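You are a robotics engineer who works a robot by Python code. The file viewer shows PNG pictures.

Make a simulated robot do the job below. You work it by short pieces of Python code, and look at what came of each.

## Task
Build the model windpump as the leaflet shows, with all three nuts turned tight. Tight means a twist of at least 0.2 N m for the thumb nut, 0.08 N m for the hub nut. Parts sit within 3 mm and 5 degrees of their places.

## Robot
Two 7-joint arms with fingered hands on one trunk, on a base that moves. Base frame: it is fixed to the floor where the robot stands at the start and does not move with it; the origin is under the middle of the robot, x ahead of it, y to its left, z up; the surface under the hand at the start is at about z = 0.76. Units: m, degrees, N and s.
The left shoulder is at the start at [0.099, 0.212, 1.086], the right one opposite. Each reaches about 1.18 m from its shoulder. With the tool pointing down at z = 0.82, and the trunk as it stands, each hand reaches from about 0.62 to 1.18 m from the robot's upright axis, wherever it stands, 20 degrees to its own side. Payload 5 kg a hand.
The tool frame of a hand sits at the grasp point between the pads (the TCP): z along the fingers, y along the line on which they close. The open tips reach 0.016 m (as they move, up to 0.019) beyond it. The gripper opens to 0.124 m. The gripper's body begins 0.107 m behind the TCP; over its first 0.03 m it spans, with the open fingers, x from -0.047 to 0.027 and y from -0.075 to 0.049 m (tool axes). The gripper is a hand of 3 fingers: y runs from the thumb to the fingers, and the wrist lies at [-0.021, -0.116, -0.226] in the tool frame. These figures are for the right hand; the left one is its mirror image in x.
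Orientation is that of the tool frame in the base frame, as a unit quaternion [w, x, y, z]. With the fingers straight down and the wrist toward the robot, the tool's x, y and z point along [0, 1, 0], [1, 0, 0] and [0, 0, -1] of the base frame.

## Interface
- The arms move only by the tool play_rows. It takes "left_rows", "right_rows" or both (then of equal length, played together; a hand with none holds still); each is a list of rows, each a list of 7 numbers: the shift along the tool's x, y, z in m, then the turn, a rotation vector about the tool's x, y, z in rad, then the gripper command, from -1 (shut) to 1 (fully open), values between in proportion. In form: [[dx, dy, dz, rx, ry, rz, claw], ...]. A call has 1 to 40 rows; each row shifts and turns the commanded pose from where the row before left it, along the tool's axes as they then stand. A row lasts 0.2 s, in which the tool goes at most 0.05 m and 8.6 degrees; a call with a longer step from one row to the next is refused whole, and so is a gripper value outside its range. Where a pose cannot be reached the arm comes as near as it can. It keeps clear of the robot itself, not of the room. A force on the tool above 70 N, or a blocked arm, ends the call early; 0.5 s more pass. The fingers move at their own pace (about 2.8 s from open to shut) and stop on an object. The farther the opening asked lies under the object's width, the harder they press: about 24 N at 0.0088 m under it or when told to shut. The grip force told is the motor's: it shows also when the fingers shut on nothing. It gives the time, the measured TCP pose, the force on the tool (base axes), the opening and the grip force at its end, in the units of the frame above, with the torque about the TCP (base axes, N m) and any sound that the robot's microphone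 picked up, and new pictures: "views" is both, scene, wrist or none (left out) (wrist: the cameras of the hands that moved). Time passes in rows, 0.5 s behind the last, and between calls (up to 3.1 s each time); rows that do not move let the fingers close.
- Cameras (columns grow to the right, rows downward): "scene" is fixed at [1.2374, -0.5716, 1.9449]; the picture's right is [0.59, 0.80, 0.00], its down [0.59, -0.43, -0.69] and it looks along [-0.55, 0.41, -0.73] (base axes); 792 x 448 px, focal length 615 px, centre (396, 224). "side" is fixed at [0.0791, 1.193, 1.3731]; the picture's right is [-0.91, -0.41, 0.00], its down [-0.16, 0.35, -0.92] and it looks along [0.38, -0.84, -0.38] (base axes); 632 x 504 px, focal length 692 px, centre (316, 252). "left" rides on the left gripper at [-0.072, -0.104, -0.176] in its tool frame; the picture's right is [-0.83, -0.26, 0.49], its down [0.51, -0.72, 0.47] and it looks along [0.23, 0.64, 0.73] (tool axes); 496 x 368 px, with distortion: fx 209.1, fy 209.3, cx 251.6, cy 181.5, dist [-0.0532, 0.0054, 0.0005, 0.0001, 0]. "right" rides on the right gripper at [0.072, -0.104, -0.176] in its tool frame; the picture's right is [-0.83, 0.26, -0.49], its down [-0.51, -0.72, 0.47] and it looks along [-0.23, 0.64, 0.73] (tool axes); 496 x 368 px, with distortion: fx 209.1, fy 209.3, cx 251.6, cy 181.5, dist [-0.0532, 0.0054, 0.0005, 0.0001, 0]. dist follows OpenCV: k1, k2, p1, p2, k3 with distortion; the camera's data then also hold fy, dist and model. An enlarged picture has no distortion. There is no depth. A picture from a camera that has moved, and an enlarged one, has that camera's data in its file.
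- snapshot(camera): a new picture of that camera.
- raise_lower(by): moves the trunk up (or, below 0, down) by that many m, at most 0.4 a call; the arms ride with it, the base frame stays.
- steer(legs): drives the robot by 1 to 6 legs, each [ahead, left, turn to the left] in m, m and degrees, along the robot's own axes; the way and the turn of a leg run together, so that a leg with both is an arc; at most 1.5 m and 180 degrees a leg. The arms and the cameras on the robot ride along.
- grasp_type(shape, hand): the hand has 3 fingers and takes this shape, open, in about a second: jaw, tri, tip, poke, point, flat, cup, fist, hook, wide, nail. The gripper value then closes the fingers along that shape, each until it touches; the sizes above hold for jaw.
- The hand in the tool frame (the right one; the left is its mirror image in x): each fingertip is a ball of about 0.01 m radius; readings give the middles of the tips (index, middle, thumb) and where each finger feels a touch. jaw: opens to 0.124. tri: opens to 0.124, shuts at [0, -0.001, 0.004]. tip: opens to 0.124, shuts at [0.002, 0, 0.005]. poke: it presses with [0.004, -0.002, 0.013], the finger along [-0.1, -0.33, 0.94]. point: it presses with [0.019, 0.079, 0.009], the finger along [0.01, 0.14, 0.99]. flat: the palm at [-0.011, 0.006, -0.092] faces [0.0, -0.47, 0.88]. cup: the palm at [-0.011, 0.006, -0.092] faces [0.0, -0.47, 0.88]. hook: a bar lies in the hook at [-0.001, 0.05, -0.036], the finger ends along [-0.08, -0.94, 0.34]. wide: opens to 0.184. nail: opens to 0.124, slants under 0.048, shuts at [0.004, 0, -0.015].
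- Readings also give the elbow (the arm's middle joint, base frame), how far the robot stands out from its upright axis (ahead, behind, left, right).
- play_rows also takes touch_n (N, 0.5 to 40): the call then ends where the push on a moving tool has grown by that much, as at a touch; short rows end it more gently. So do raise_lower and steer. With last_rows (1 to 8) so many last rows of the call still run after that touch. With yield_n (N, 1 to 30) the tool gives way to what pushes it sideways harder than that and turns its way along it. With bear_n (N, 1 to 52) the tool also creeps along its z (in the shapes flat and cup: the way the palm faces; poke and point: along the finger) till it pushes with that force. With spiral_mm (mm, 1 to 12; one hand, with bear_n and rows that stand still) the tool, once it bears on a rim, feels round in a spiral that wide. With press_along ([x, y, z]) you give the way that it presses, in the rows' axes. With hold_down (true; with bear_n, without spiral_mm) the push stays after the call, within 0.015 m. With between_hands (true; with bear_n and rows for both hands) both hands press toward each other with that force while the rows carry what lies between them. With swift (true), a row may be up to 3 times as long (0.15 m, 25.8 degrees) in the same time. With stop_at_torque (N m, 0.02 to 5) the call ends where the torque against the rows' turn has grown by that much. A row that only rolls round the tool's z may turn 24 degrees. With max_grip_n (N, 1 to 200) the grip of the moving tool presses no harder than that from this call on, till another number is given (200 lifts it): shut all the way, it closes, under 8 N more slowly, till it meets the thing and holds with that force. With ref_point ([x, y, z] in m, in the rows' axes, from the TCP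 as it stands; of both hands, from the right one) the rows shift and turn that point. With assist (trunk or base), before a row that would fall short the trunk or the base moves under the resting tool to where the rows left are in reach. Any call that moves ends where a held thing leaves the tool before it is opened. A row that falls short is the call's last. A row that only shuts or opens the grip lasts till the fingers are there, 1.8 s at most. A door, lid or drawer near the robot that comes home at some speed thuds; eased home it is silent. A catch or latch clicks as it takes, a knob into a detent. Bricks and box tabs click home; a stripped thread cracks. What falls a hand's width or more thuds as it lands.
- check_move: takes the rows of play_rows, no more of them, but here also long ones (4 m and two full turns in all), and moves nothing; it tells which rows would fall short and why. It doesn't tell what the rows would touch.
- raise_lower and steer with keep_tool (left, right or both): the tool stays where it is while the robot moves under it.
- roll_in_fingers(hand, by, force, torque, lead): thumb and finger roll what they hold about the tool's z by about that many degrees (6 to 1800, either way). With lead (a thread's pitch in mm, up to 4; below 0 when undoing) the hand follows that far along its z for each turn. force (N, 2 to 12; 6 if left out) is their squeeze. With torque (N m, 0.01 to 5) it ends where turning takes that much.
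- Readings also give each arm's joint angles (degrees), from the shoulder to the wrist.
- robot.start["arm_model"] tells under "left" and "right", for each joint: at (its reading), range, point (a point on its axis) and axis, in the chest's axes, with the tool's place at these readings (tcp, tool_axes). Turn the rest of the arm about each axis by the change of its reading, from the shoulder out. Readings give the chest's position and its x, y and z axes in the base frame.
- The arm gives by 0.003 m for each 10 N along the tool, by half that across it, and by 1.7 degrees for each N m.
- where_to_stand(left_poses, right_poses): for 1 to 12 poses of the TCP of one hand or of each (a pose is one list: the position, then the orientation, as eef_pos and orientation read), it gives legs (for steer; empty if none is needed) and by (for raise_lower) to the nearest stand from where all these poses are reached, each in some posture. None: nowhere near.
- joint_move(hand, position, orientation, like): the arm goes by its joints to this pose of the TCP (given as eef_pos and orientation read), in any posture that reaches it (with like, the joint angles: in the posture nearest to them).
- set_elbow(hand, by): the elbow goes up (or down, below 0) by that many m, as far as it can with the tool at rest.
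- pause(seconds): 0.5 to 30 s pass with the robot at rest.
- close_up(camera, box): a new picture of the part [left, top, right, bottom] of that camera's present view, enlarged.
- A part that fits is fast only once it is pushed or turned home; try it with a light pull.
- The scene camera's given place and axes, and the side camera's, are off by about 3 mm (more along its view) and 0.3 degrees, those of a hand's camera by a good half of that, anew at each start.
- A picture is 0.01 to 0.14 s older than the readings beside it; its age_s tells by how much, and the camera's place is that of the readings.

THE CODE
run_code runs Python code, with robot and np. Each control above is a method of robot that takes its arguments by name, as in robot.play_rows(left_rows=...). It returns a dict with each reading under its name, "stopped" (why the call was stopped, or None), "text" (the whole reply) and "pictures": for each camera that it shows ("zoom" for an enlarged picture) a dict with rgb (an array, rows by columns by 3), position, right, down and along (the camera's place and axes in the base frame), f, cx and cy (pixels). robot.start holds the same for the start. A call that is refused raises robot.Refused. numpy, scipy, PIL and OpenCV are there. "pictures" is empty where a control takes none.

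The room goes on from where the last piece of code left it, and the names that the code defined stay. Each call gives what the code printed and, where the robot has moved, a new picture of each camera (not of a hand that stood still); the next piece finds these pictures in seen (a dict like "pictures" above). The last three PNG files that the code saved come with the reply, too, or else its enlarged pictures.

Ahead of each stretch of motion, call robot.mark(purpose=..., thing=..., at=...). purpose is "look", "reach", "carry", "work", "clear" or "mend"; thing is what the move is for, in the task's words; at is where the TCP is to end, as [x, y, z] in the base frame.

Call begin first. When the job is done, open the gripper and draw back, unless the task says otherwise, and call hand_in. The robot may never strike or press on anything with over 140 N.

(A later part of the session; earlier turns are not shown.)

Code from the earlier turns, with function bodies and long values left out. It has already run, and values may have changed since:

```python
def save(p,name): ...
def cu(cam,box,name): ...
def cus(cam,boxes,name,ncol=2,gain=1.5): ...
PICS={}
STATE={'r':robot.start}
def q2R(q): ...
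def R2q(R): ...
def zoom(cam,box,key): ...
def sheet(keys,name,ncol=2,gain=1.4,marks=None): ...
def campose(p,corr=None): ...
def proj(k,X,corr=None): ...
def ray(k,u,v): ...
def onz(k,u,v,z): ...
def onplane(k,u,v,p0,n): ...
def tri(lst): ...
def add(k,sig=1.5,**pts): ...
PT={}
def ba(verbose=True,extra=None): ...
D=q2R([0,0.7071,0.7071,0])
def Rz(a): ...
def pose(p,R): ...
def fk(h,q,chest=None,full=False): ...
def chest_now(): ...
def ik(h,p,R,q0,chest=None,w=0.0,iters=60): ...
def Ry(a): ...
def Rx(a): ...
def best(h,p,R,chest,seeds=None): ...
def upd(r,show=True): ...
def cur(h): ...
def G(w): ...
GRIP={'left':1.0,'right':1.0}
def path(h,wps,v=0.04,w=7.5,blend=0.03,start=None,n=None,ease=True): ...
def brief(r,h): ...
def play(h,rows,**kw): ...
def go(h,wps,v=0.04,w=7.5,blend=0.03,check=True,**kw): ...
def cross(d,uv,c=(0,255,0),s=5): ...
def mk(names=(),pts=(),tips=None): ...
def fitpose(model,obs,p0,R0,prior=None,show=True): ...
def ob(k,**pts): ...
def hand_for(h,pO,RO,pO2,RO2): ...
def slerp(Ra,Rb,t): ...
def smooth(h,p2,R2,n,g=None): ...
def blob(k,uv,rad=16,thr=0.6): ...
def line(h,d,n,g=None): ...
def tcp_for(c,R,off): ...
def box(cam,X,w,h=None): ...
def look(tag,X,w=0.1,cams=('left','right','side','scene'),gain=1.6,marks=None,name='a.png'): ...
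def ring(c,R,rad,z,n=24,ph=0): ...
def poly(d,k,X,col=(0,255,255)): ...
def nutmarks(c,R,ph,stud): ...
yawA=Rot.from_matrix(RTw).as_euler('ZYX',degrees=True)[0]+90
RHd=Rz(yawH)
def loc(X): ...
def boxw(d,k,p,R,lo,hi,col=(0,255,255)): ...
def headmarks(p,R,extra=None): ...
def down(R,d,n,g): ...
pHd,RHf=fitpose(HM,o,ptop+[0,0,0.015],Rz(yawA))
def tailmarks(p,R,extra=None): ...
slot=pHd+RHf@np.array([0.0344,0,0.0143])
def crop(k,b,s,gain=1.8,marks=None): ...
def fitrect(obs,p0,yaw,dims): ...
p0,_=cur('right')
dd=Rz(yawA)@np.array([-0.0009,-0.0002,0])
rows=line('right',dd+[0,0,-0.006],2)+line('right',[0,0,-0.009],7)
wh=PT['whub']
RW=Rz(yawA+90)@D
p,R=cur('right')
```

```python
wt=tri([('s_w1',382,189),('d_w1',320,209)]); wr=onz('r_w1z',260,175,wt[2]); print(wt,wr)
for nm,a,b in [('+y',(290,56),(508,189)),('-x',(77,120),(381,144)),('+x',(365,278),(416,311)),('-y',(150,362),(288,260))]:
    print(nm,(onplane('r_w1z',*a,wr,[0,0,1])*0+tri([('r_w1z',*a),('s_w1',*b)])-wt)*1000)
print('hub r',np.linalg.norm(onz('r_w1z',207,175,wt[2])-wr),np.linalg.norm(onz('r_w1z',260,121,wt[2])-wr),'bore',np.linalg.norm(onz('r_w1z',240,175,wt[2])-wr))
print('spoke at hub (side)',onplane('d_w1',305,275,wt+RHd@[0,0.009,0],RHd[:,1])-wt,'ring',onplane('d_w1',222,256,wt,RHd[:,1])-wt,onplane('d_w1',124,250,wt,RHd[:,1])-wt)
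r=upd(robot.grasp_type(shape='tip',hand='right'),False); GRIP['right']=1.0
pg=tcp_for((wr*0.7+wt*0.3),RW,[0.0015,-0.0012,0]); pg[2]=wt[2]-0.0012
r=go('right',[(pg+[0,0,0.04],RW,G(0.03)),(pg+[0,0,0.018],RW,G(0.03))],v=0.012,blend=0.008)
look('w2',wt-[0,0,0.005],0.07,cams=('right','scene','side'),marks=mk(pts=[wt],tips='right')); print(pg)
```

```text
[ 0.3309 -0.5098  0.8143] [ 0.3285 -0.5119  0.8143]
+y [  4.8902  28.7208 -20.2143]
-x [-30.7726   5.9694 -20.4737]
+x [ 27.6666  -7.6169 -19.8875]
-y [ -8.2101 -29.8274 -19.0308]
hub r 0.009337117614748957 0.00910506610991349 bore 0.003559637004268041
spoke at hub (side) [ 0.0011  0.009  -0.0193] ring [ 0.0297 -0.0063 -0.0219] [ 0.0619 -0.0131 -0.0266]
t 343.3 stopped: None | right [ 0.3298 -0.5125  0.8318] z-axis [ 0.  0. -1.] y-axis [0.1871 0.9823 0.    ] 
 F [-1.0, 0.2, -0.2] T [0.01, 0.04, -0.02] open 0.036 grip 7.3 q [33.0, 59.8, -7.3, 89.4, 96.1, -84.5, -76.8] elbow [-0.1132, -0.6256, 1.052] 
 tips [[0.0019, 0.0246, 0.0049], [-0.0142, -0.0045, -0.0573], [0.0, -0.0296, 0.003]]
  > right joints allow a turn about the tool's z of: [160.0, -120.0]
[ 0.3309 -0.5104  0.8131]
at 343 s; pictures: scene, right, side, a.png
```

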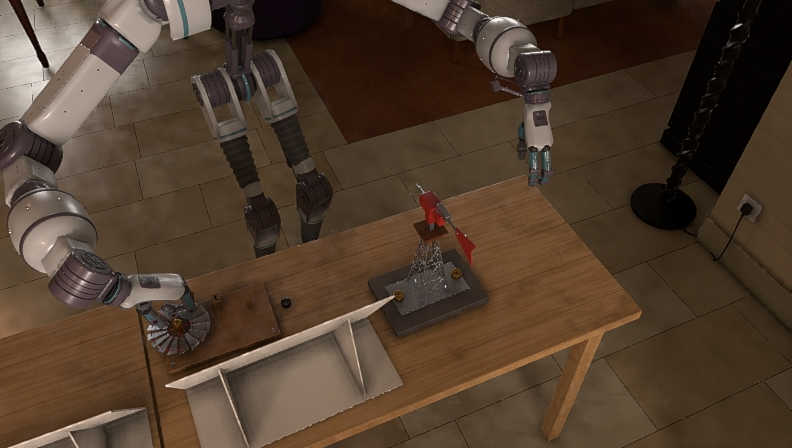

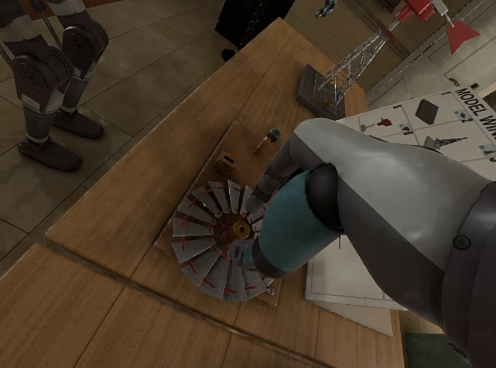

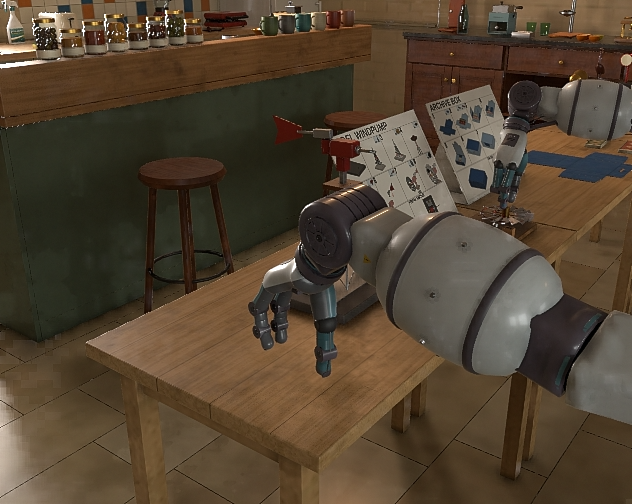

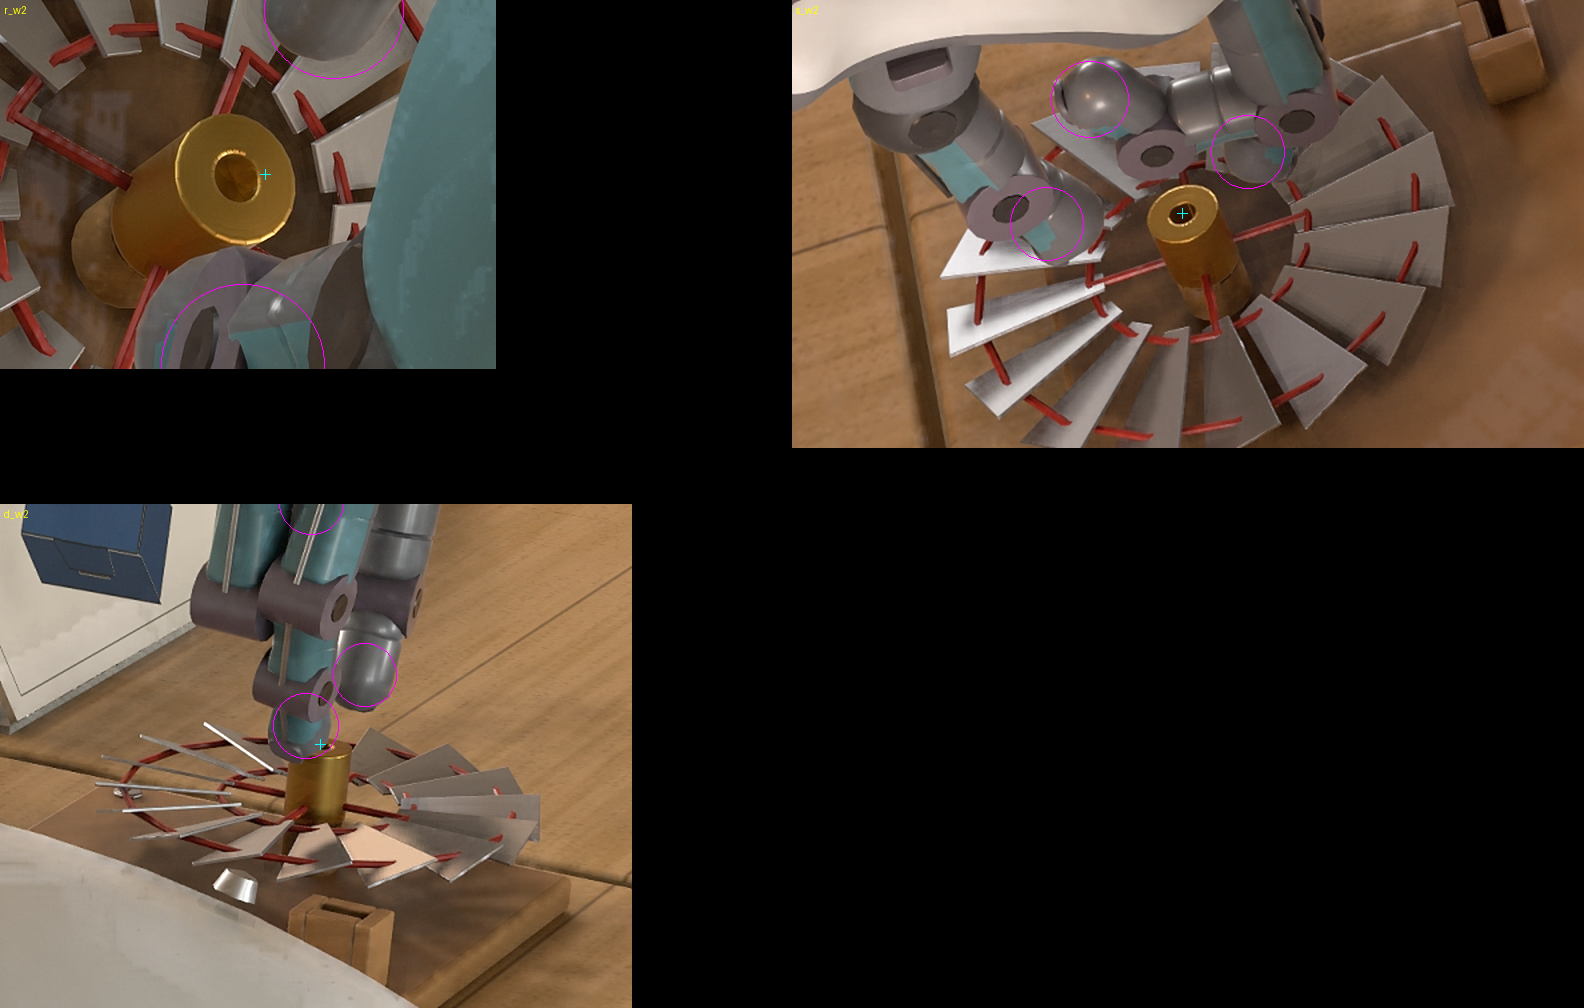

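```python
w2=onz('r_w2',236,178,wt[2]); print(w2,tri([('r_w2',236,178),('r_w1z',260,175)]))
p,R=cur('right')
pg=tcp_for(w2,R,[0.0015,-0.0015,0]); pg[2]=wt[2]-0.0008; print((pg-p)*1000)
rows=line('right',(pg-p)*[1,1,0.4],2,G(0.028))+line('right',(pg-p)*[0,0,0.6],4,G(0.028))
r=play('right',rows,touch_n=3)
r=play('right',[[0,0,0,0,0,0,-1]]*3,max_grip_n=16)
look('w3',wt-[0,0,0.005],0.07,cams=('right','scene','side'),marks=mk(pts=[w2],tips='right'))
```

```text
[ 0.3265 -0.5118  0.8143] [ 0.3304 -0.5089  0.8069]
[ -1.5732   1.9198 -18.32  ]
t 345.0 stopped: None | right [ 0.3268 -0.5103  0.8132] z-axis [-0.0022 -0.0018 -1.    ] y-axis [ 0.1871  0.9823 -0.0022] 
 F [-0.5, 0.5, 0.2] T [0.01, -0.01, -0.01] open 0.0298 grip 0.1 q [32.1, 59.0, -7.6, 88.9, 95.3, -83.5, -77.8] elbow [-0.1176, -0.6191, 1.0422] 
 tips [[0.0018, 0.0235, 0.0049], [-0.0142, -0.0045, -0.0573], [0.0001, -0.0254, 0.0037]]
  > right joints allow a turn about the tool's z of: [330.0, -120.0]
t 346.9 stopped: None | right [ 0.3273 -0.51    0.8134] z-axis [-0.0022 -0.0018 -1.    ] y-axis [ 0.1871  0.9823 -0.0022] 
 F [-1.1, -0.9, 0.1] T [-0.01, 0.01, 0.02] open 0.0116 grip 9.1 q [32.1, 58.9, -7.7, 88.9, 95.3, -83.5, -77.8] elbow [-0.1176, -0.6191, 1.0422] 
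 tips [[0.0026, 0.0128, 0.0054], [-0.0119, -0.0041, -0.0643], [0.0008, -0.0183, 0.0035]]
  > right_touch: [[0.0, 0.0065, 0.0048], -, [-0.0028, -0.0101, 0.0039]]
  > right joints allow a turn about the tool's z of: [330.0, -120.0]
at 347 s; pictures: scene, right, side, a.png
```

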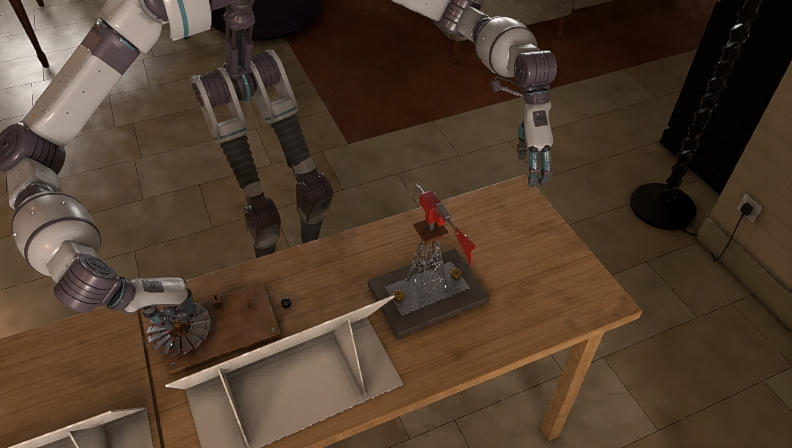

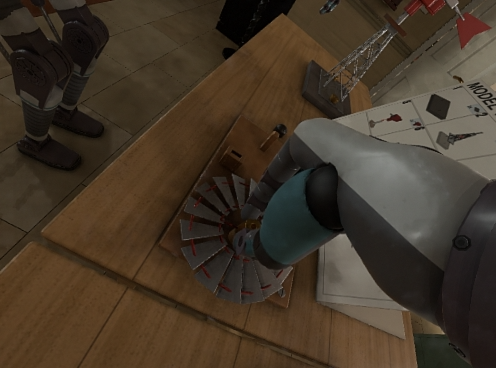

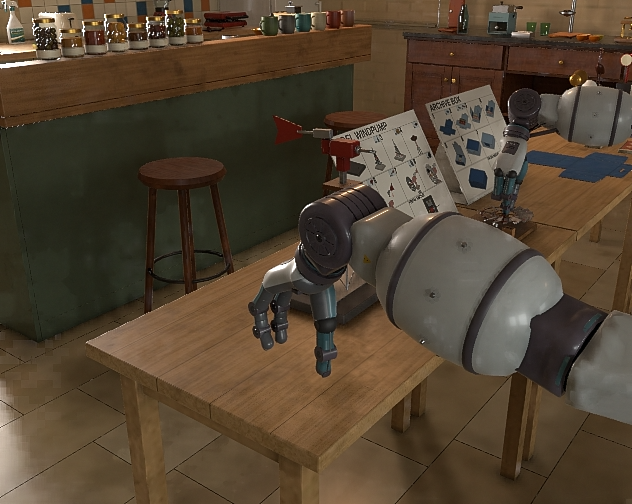

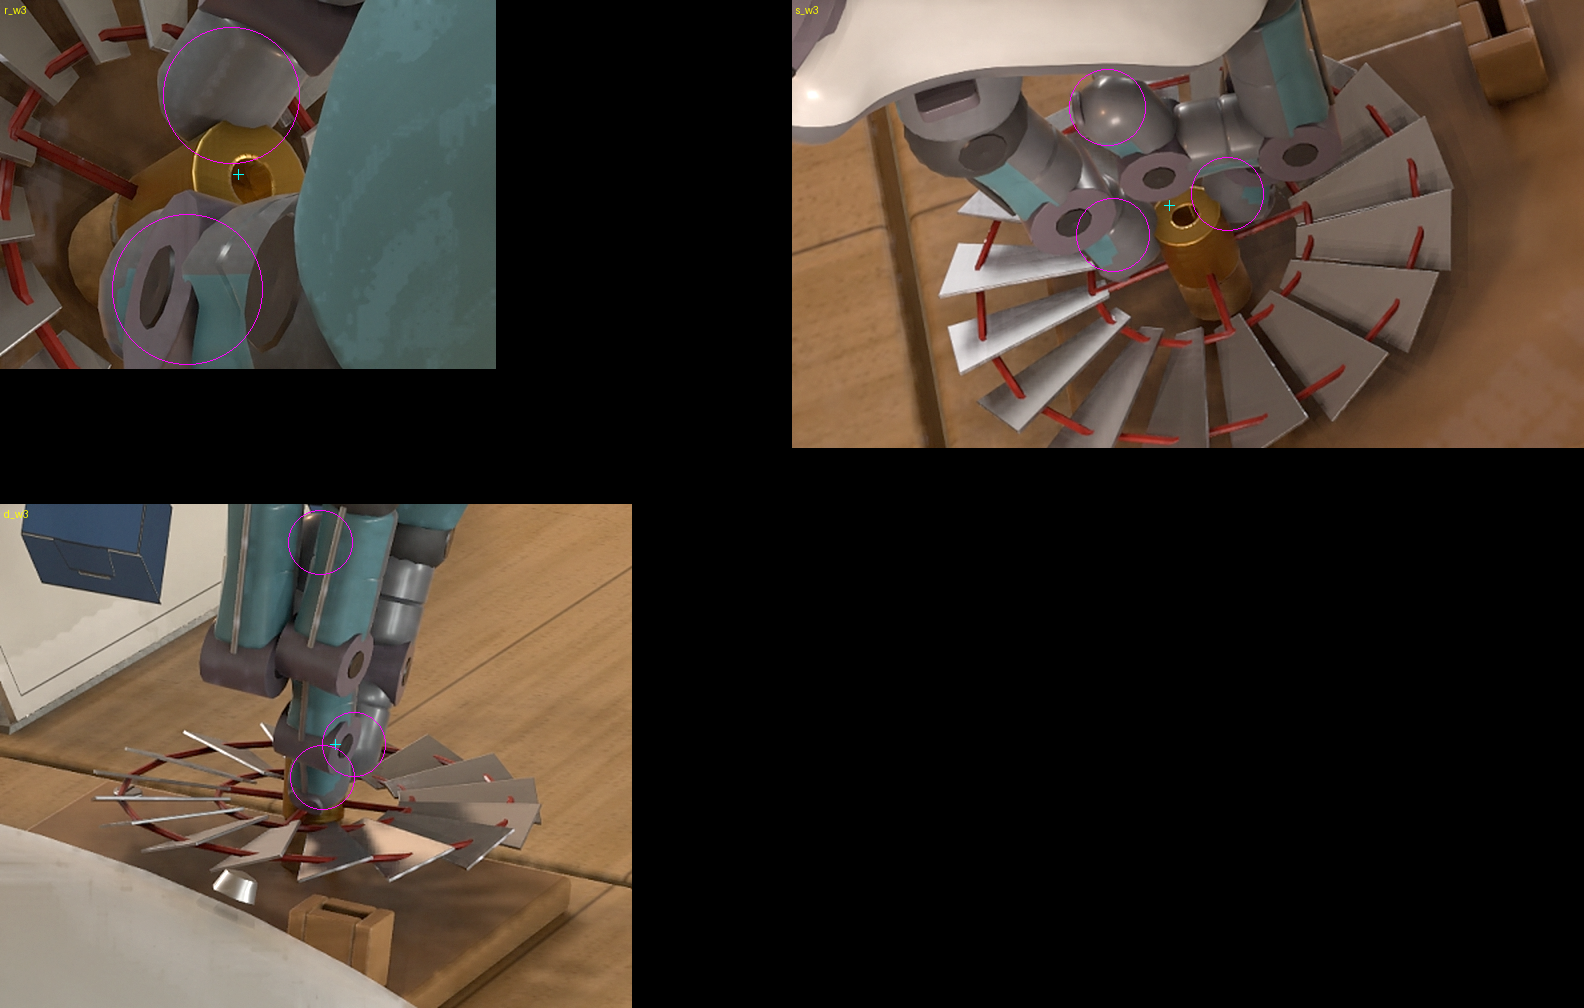

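```python
robot.mark(purpose='mend',thing='wheel',at=[0.3325,-0.511,0.812])
GRIP['right']=G(0.026)
rows=[[0,0,0,0,0,0,G(0.026)]]+[[-0.0027,-0.0003,0.0006,0,0,0,G(0.026)]]*2
r=play('right',rows)
r=play('right',[[0,0,0,0,0,0,-1]]*3,max_grip_n=16)
look('w4',wt-[0,0,0.005],0.07,cams=('right','scene','side'),marks=mk(pts=[wt],tips='right'))
```

```text
t 349.0 stopped: None | right [ 0.3317 -0.5117  0.8128] z-axis [-0.002   0.0002 -1.    ] y-axis [ 0.1851  0.9827 -0.0002] 
 F [-1.2, 0.5, 3.7] T [0.04, 0.07, 0.0] open 0.027 grip 0.2 q [33.3, 58.5, -8.3, 87.9, 95.1, -84.0, -78.1] elbow [-0.1145, -0.6151, 1.0401] 
 tips [[0.0014, 0.0233, 0.005], [-0.0118, -0.0044, -0.0569], [-0.0005, -0.0243, 0.0036]]
  > right_touch: [[0.0035, 0.0244, 0.0157], -, [-0.0006, -0.0281, 0.0161]]
  > right joints allow a turn about the tool's z of: [330.0, -120.0]
t 350.1 stopped: None | right [ 0.3329 -0.5122  0.8125] z-axis [-0.002   0.0002 -1.    ] y-axis [ 0.1871  0.9823 -0.0002] 
 F [0.2, 0.8, 2.1] T [0.04, 0.03, -0.03] open 0.0159 grip 15.5 q [33.4, 58.5, -8.3, 87.8, 95.0, -83.9, -78.1] elbow [-0.1145, -0.6151, 1.0401] 
 tips [[0.0031, 0.0161, 0.0043], [-0.0121, -0.0035, -0.0589], [0.0007, -0.0175, 0.0027]]
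  > right_touch: [[0.0026, 0.0102, 0.0065], -, [0.0021, -0.0125, 0.0053]]
  > right joints allow a turn about the tool's z of: [330.0, -120.0]
at 350 s; pictures: scene, right, side, a.png
```

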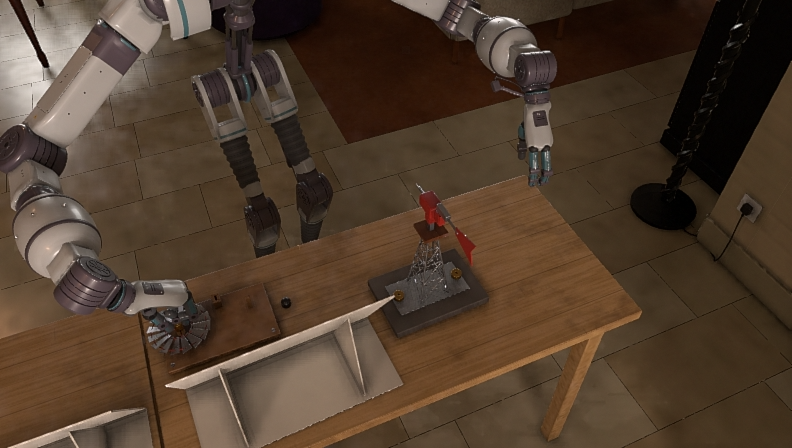

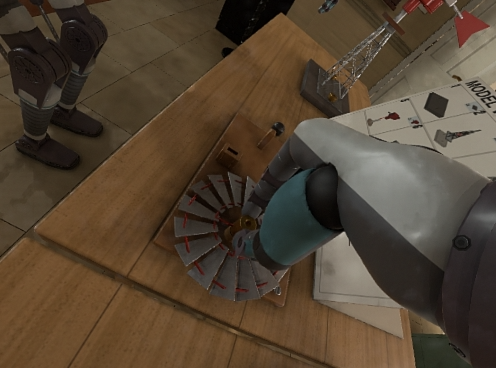

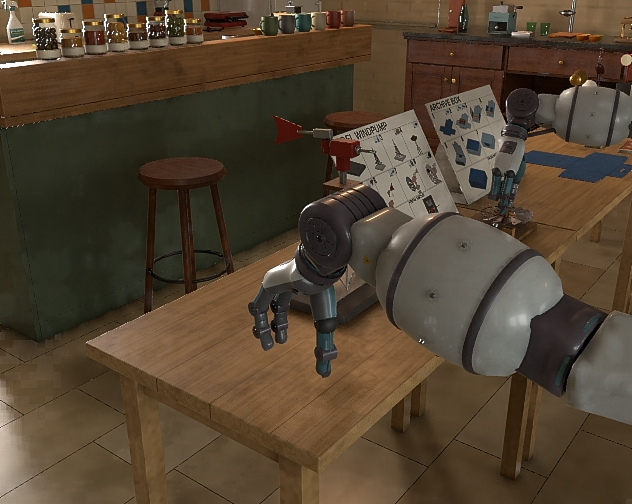

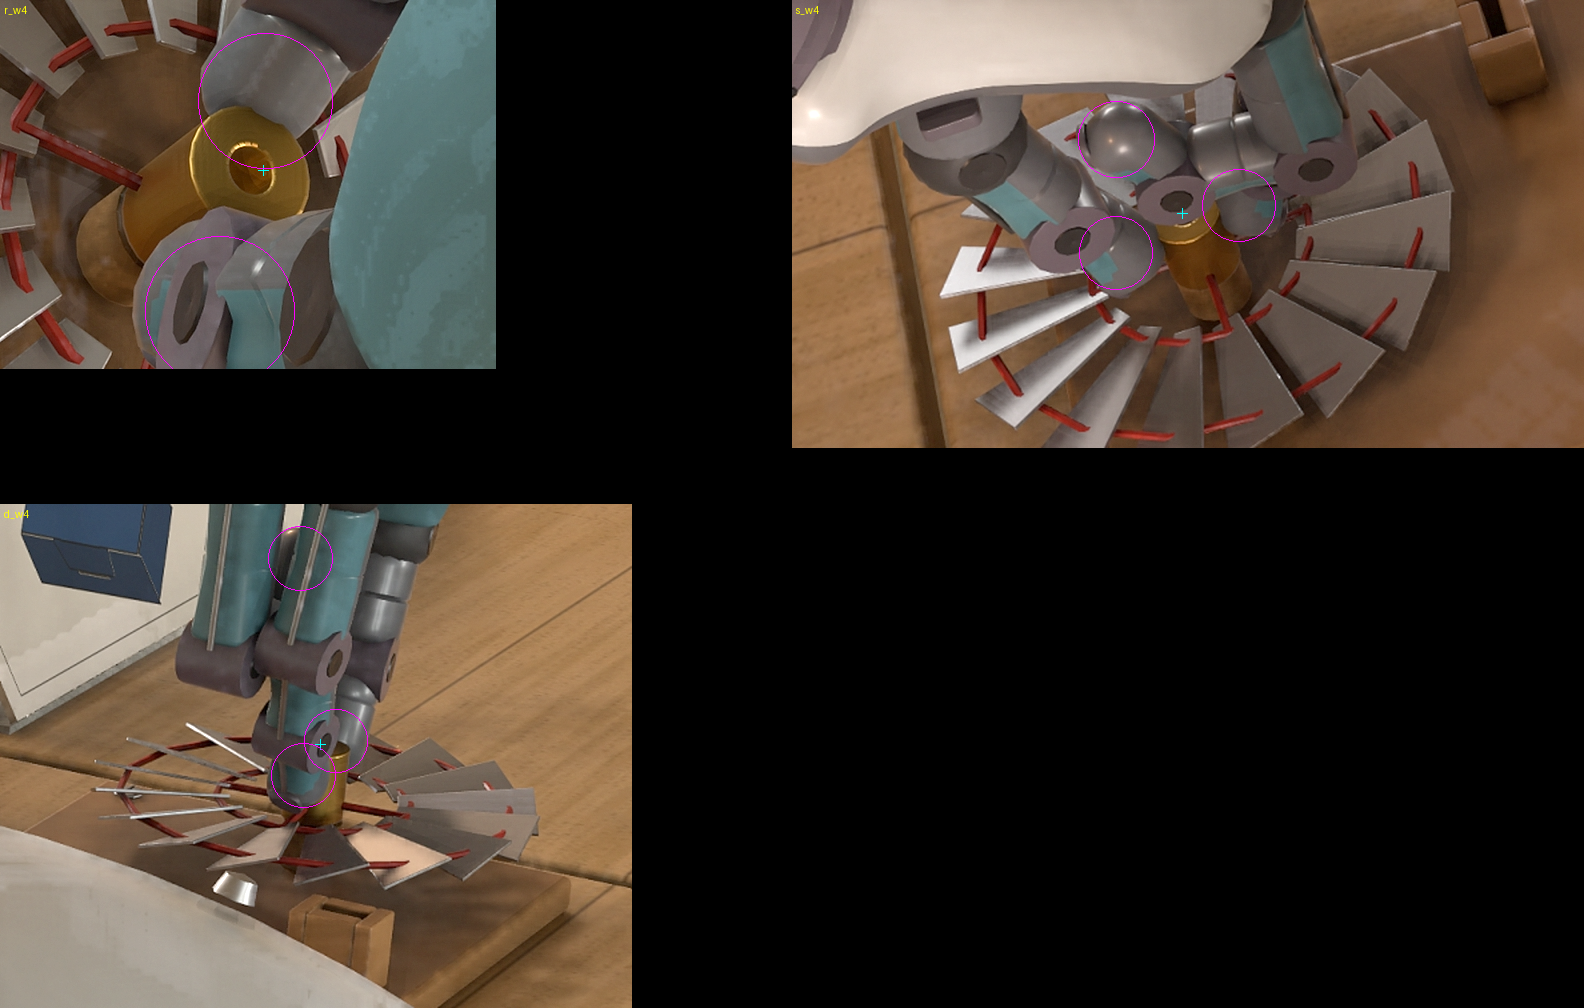

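```python
p0,R0=cur('right')
robot.mark(purpose='carry',thing='wheel',at=[0.504,0.019,1.059])
r=play('right',line('right',[0,0,0.045],9),touch_n=10)
p,R=cur('right')
look('w5',wt+(p-p0)-[0,0,0.015],0.17,cams=('right','scene','side'),gain=1.7)
look('ax',pHd+RHf@np.array([-0.04,0,0]),0.07,cams=('side','scene'),gain=1.7,name='b.png')
```

```text
t 352.3 stopped: None | right [ 0.3341 -0.5112  0.8559] z-axis [-0.0002 -0.002  -1.    ] y-axis [ 0.1871  0.9823 -0.002 ] 
 F [-0.6, 0.8, -0.1] T [-0.02, -0.01, 0.01] open 0.0155 grip 16.2 q [34.3, 60.5, -6.8, 90.5, 96.7, -85.9, -75.0] elbow [-0.1101, -0.628, 1.0543] 
 tips [[0.0031, 0.0161, 0.0043], [-0.0117, -0.0034, -0.0715], [0.0005, -0.0166, 0.0024]]
  > right_touch: [[0.0037, 0.0087, 0.0049], -, [0.001, -0.0097, 0.0038]]
  > right joints allow a turn about the tool's z of: [160.0, -120.0]
at 352 s; pictures: scene, right, side, a.png, b.png
```

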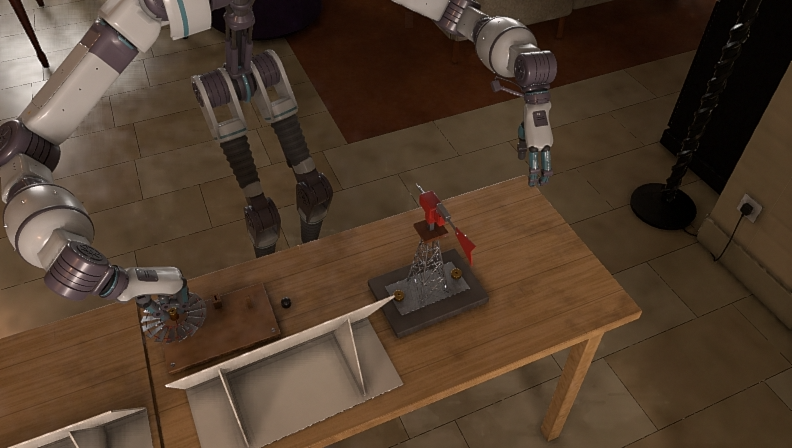

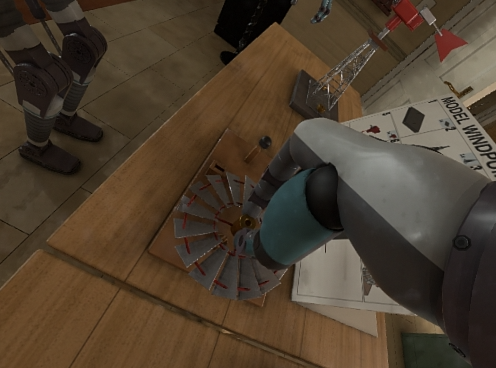

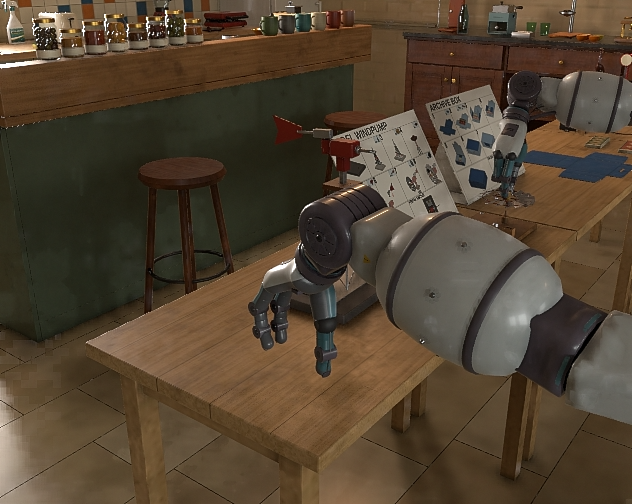

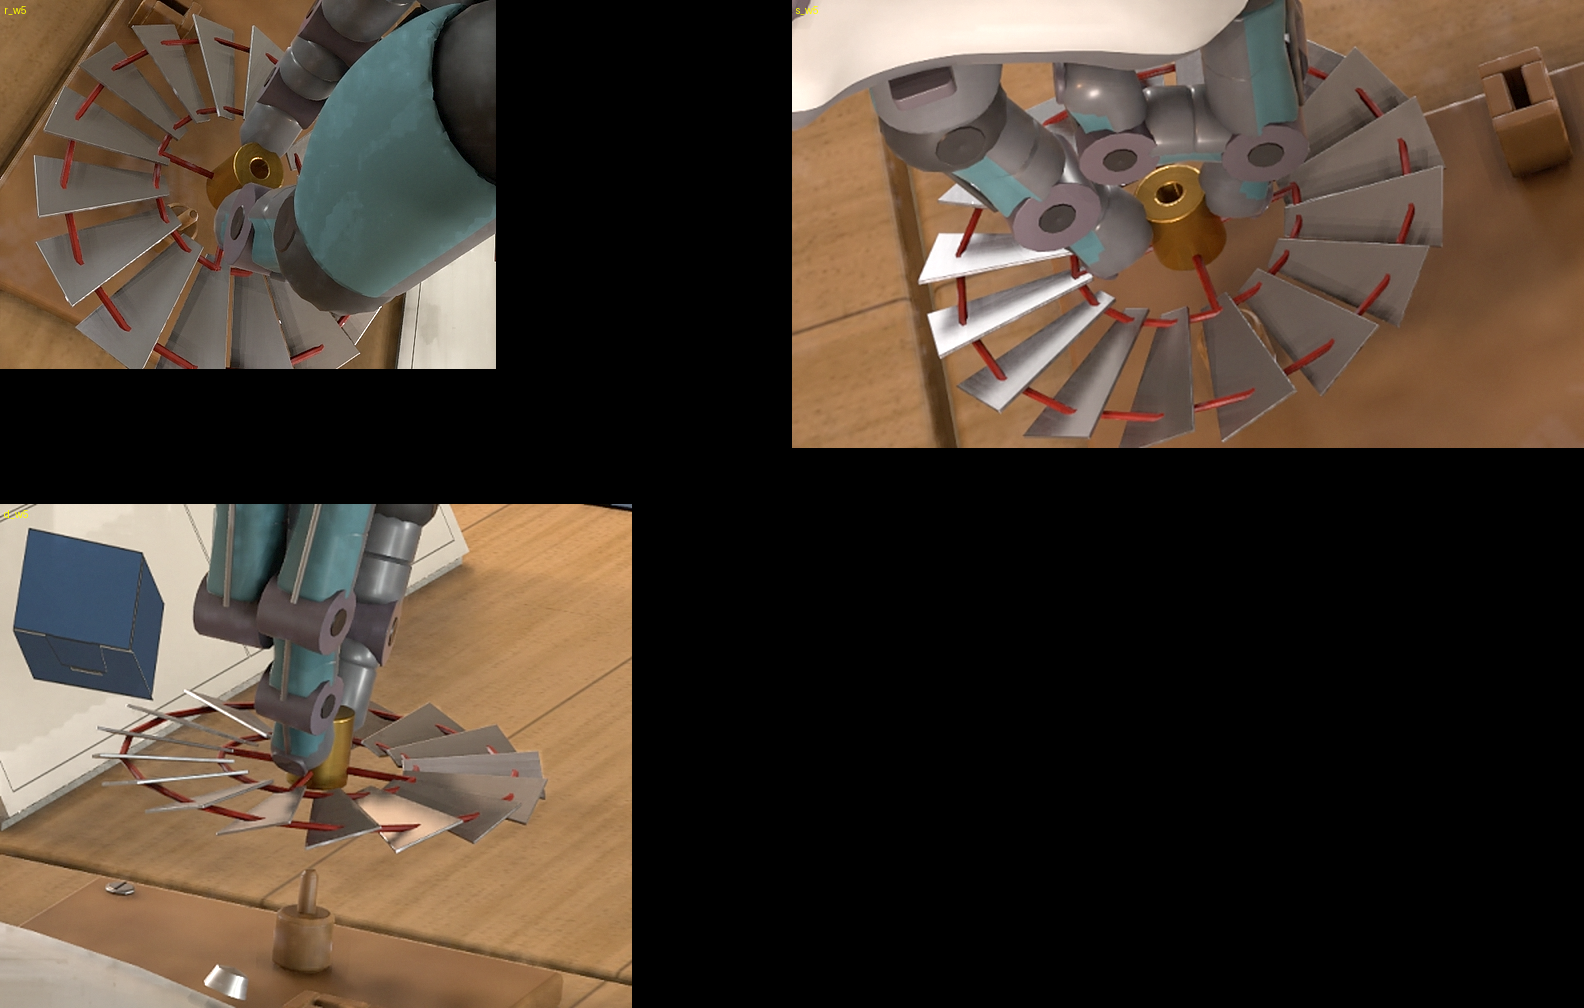

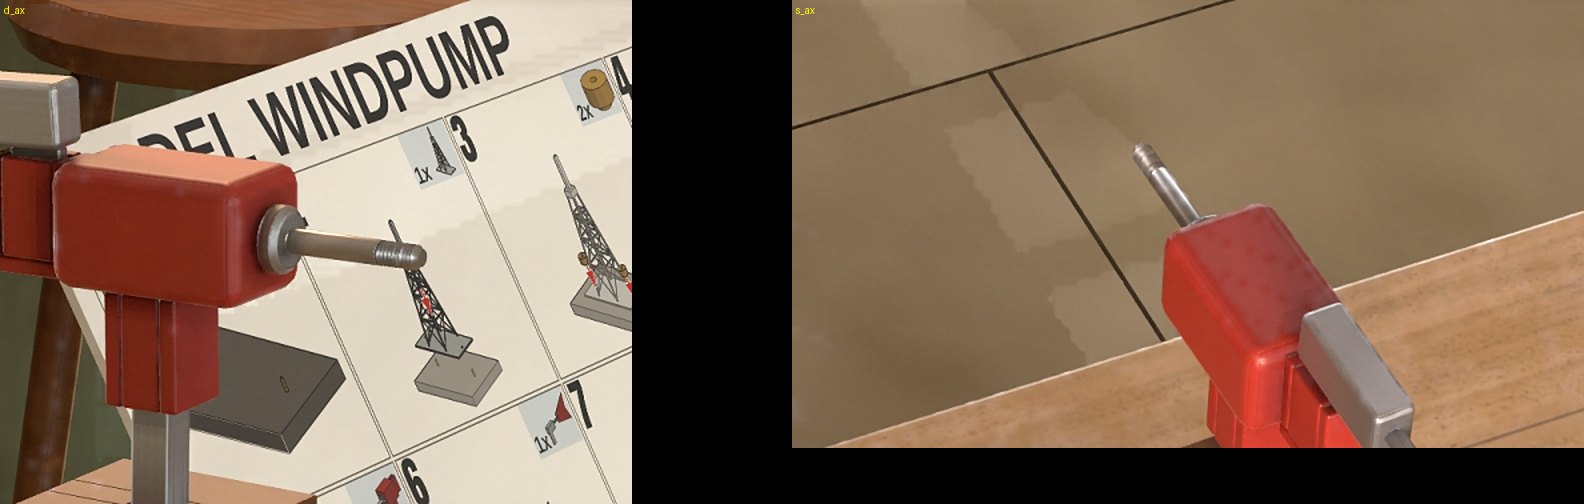

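```python
import inspect
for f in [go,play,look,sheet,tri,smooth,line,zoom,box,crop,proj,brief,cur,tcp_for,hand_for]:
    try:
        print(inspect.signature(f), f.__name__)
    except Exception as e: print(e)
print(tri([('d_ax',420,256),('s_ax',348,149)]))
print(tri([('d_ax',291,241),('s_ax',407,224)]))
print(cur('right'))
sheet(['d_ax','s_ax','r_w5','s_w5'],'a.png')
```

```text
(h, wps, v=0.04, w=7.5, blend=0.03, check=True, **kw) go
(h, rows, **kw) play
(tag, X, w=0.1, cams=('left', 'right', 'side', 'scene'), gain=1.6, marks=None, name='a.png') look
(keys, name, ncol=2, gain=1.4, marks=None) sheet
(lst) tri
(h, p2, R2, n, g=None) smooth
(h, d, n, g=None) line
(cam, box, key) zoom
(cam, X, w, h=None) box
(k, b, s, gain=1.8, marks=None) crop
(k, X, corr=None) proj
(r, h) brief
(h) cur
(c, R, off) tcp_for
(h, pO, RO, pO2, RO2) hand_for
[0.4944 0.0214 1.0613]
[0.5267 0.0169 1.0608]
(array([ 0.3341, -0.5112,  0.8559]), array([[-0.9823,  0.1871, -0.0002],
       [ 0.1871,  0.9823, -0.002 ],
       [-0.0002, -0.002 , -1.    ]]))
at 352 s; pictures: a.png
```

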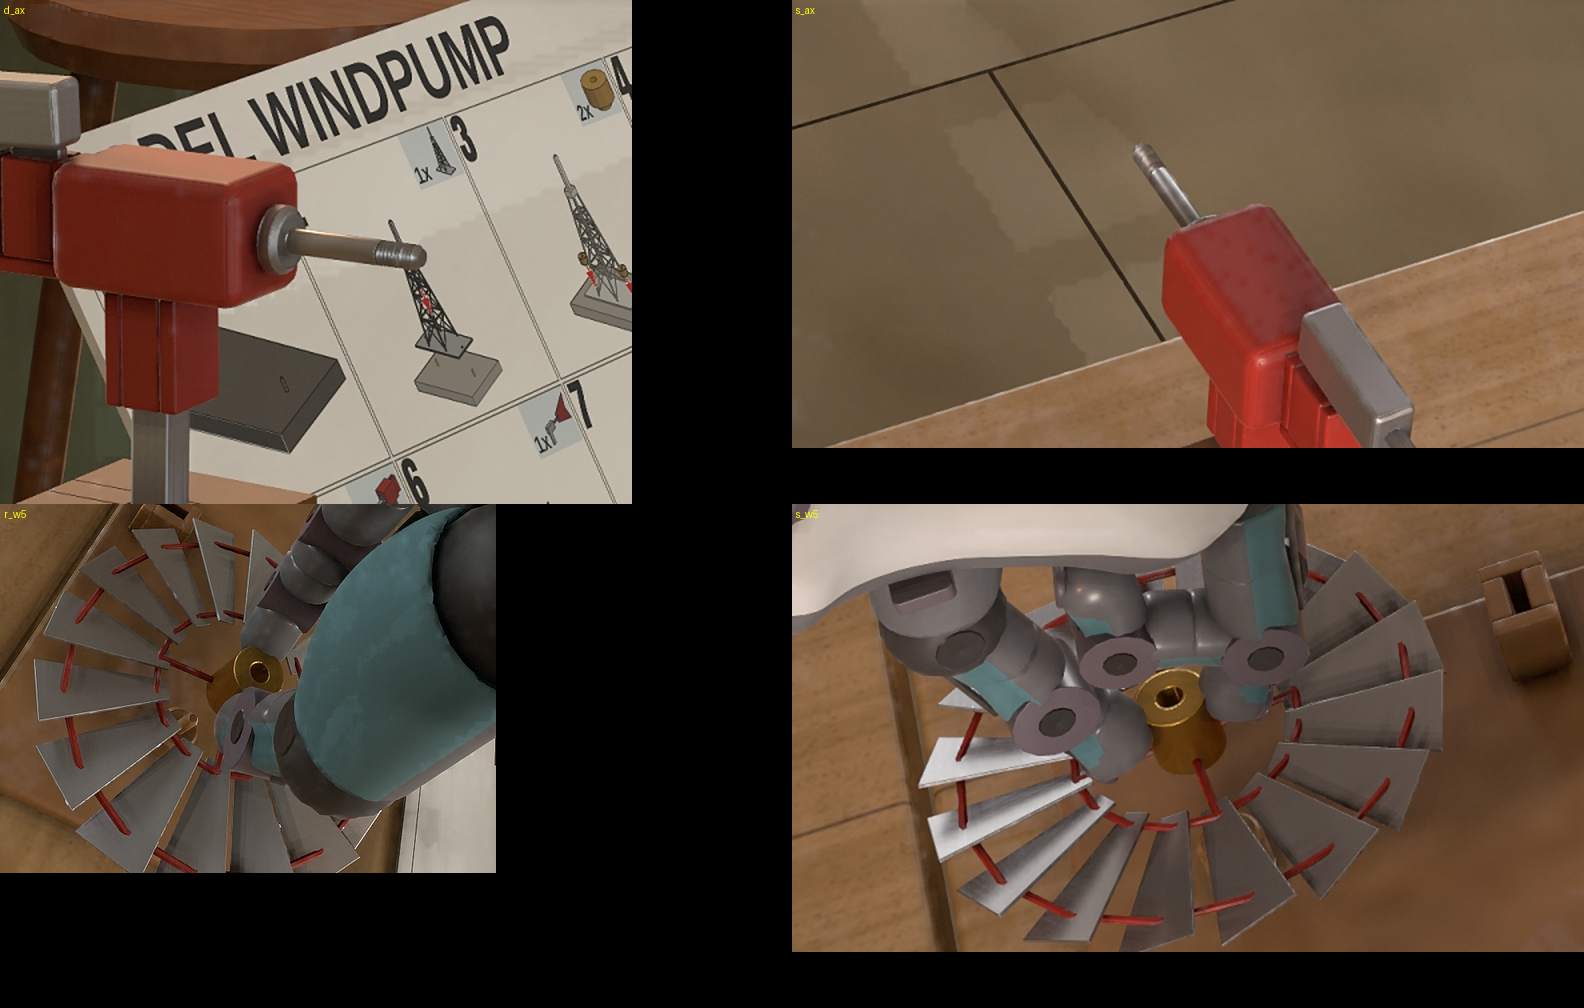

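```python
crop('d_ax',[240,180,450,320],4); crop('s_ax',[320,120,480,260],4)
sheet(['d_axx','s_axx'],'a.png',gain=1.2)
RB=Rz(yawA)@Ry(-90)@Rz(90)@D
print(RB, RW)
from scipy.spatial.transform import Rotation as Rot
print(np.degrees(np.linalg.norm(Rot.from_matrix(RW.T@RB).as_rotvec())), Rot.from_matrix(RB@RW.T).as_rotvec())
r=robot.snapshot(camera='scene'); PICS['s_full']=r['pictures']['scene']
r=robot.snapshot(camera='side'); PICS['d_full']=r['pictures']['side']
sheet(['s_full','d_full'],'b.png',gain=1.2)
print(r['text'][:1500])
```

```text
[[-0.      0.1807  0.9835]
 [ 0.      0.9835 -0.1807]
 [-1.      0.     -0.    ]] [[-0.9835  0.1807  0.    ]
 [ 0.1807  0.9835  0.    ]
 [ 0.      0.     -1.    ]]
90.00000000000001 [-0.2839 -1.5449 -0.    ]
taken
at 352 s; pictures: a.png, b.png
```

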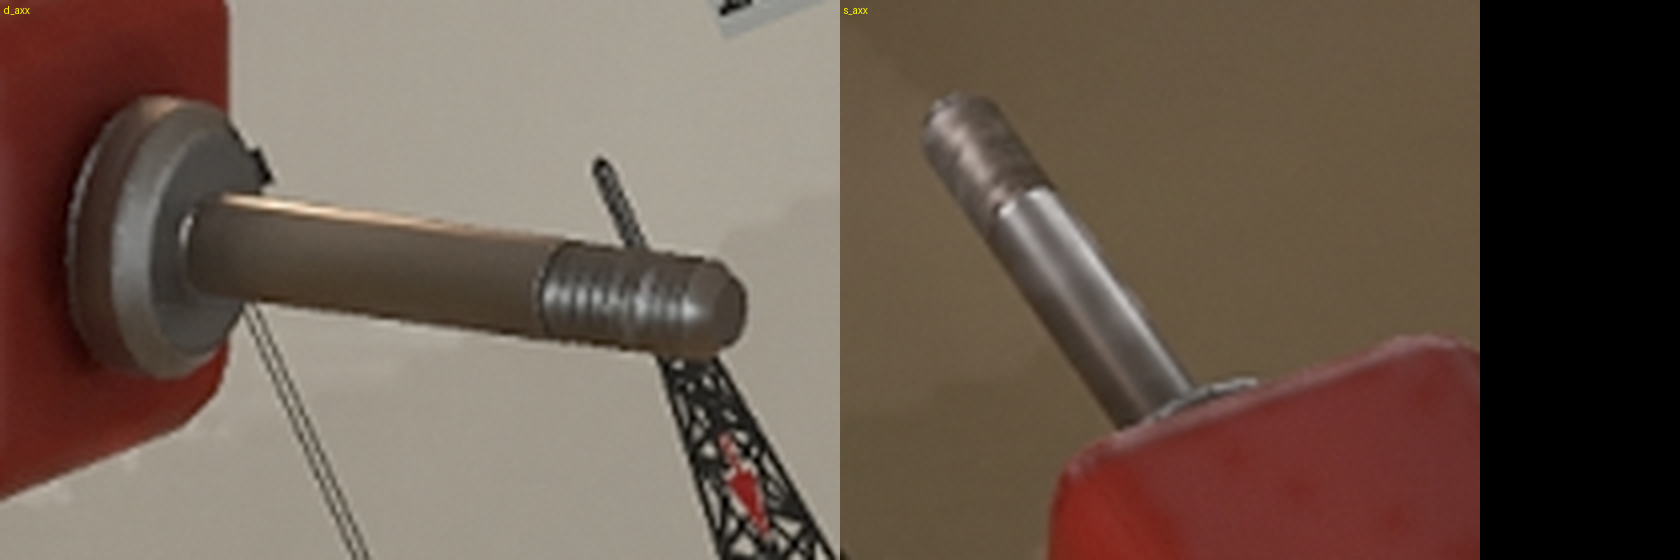

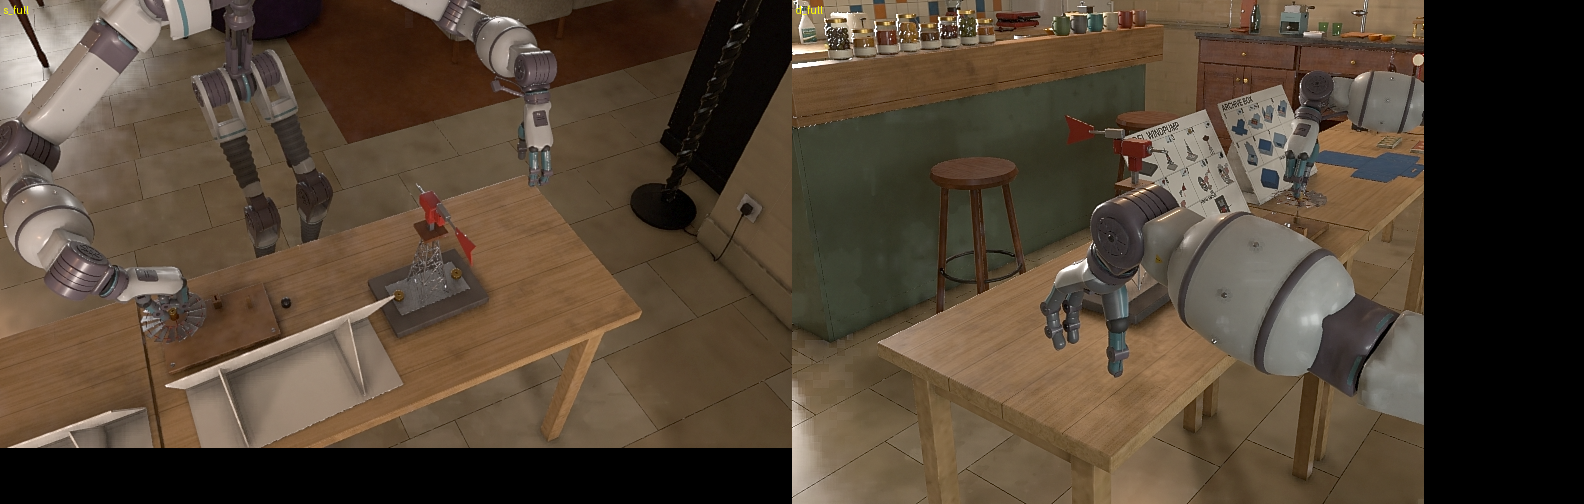

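```python
a1=tri([('d_axx',563,288),('s_axx',182,208)]); a2=tri([('d_axx',706,309),('s_axx',118,124)]); a0=tri([('d_axx',205,243),('s_axx',345,460)])
print(a0,a1,a2)
for a in (a0,a1,a2): print(proj('d_axx',a),proj('s_axx',a))
d=a0-a2; d/=np.linalg.norm(d); print(d,np.degrees(np.arctan2(d[1],d[0])),np.degrees(np.arcsin(d[2])))
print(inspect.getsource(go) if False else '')
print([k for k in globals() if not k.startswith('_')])
print(STATE.keys())
```

```text
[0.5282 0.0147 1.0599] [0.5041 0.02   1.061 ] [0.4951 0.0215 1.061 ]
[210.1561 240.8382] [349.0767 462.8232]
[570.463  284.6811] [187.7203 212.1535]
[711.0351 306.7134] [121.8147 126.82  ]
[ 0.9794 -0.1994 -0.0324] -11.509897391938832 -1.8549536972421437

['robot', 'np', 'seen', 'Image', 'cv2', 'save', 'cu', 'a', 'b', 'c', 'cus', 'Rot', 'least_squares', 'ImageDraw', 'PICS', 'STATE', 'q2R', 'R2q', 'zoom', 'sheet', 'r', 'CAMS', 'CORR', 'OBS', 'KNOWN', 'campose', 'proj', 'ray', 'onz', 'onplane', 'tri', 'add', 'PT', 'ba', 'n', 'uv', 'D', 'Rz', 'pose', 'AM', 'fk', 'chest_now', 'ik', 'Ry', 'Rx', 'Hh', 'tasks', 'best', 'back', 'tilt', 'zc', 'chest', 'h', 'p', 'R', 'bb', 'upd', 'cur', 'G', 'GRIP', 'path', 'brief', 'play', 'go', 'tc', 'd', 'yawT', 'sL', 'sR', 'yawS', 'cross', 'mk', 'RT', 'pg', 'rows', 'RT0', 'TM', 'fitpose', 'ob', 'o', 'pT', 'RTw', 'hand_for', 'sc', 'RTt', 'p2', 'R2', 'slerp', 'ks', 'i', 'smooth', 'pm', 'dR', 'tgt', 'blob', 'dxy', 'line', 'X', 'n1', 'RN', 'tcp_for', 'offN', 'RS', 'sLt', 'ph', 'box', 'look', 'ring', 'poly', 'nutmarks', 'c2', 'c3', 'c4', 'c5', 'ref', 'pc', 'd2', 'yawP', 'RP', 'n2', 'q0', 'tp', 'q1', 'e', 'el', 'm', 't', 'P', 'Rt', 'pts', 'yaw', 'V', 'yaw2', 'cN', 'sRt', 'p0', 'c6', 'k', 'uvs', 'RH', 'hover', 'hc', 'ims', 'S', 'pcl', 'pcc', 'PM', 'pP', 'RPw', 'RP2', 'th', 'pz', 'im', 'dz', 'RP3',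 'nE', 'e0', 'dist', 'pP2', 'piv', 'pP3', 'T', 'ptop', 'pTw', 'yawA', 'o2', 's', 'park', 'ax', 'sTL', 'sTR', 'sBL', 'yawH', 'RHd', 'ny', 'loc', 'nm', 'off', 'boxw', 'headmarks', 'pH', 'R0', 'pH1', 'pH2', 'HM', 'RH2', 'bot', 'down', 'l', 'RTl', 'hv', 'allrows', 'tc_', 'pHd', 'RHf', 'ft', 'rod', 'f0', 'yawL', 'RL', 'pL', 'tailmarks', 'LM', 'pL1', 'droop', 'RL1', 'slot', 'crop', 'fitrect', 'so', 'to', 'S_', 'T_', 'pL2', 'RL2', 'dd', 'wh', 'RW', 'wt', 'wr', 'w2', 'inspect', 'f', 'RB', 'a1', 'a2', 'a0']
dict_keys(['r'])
at 352 s; pictures: none, as the robot has not moved
```

```python
RB=Rz(-10.9)@Ry(-88.7)@Rz(90)@D
az=RB[:,2]; print(az)
atip=a2-0.001*az
offW=np.array([0.002,-0.0005,0.024])
hoverW=atip-0.012*az-RB@offW
print(atip,hoverW)
p,R=cur('right')
wps=[(p+[0.0,0.02,0.04],R,-1),(np.array([0.35,-0.30,1.0]),slerp(R,RB,0.55),-1),(hoverW-0.05*az+[0,-0.03,0],RB,-1),(hoverW,RB,-1)]
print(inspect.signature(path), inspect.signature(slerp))
for kk in [(368,285),(466,251),(489,293),(394,335)]: print(onz('s_full',kk[0],kk[1],0.78))
```

```text
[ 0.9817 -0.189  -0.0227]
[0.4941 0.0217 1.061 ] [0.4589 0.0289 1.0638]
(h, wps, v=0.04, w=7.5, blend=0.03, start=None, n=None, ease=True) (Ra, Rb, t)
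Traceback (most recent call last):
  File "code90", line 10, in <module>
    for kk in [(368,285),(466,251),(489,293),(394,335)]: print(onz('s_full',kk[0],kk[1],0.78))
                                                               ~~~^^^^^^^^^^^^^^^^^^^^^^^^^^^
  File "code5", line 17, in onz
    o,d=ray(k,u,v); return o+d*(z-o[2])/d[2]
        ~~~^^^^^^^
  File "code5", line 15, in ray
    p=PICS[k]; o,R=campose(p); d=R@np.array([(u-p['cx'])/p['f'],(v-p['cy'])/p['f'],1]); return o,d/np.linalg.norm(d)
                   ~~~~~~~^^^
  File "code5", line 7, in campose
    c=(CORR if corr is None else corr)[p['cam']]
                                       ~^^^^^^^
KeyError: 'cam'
at 352 s; pictures: none, as the robot has not moved
```

```python
PICS['s_full']['cam']='scene'; PICS['d_full']['cam']='side'
for kk in [(368,285),(466,251),(489,293),(394,335)]: print(onz('s_full',kk[0],kk[1],0.78))
rows=path('right',wps,v=0.035,w=7.0,blend=0.05)
print(type(rows),len(rows))
cm=robot.check_move(right_rows=rows)
print(cm['text'])
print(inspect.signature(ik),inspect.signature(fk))
```

```text
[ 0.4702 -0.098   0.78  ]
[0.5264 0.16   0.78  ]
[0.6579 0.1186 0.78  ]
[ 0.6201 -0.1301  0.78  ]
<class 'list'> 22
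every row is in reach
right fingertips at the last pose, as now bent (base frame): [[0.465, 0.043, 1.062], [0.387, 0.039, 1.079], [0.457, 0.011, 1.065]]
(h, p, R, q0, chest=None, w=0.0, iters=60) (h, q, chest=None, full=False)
at 352 s; pictures: scene, side
```

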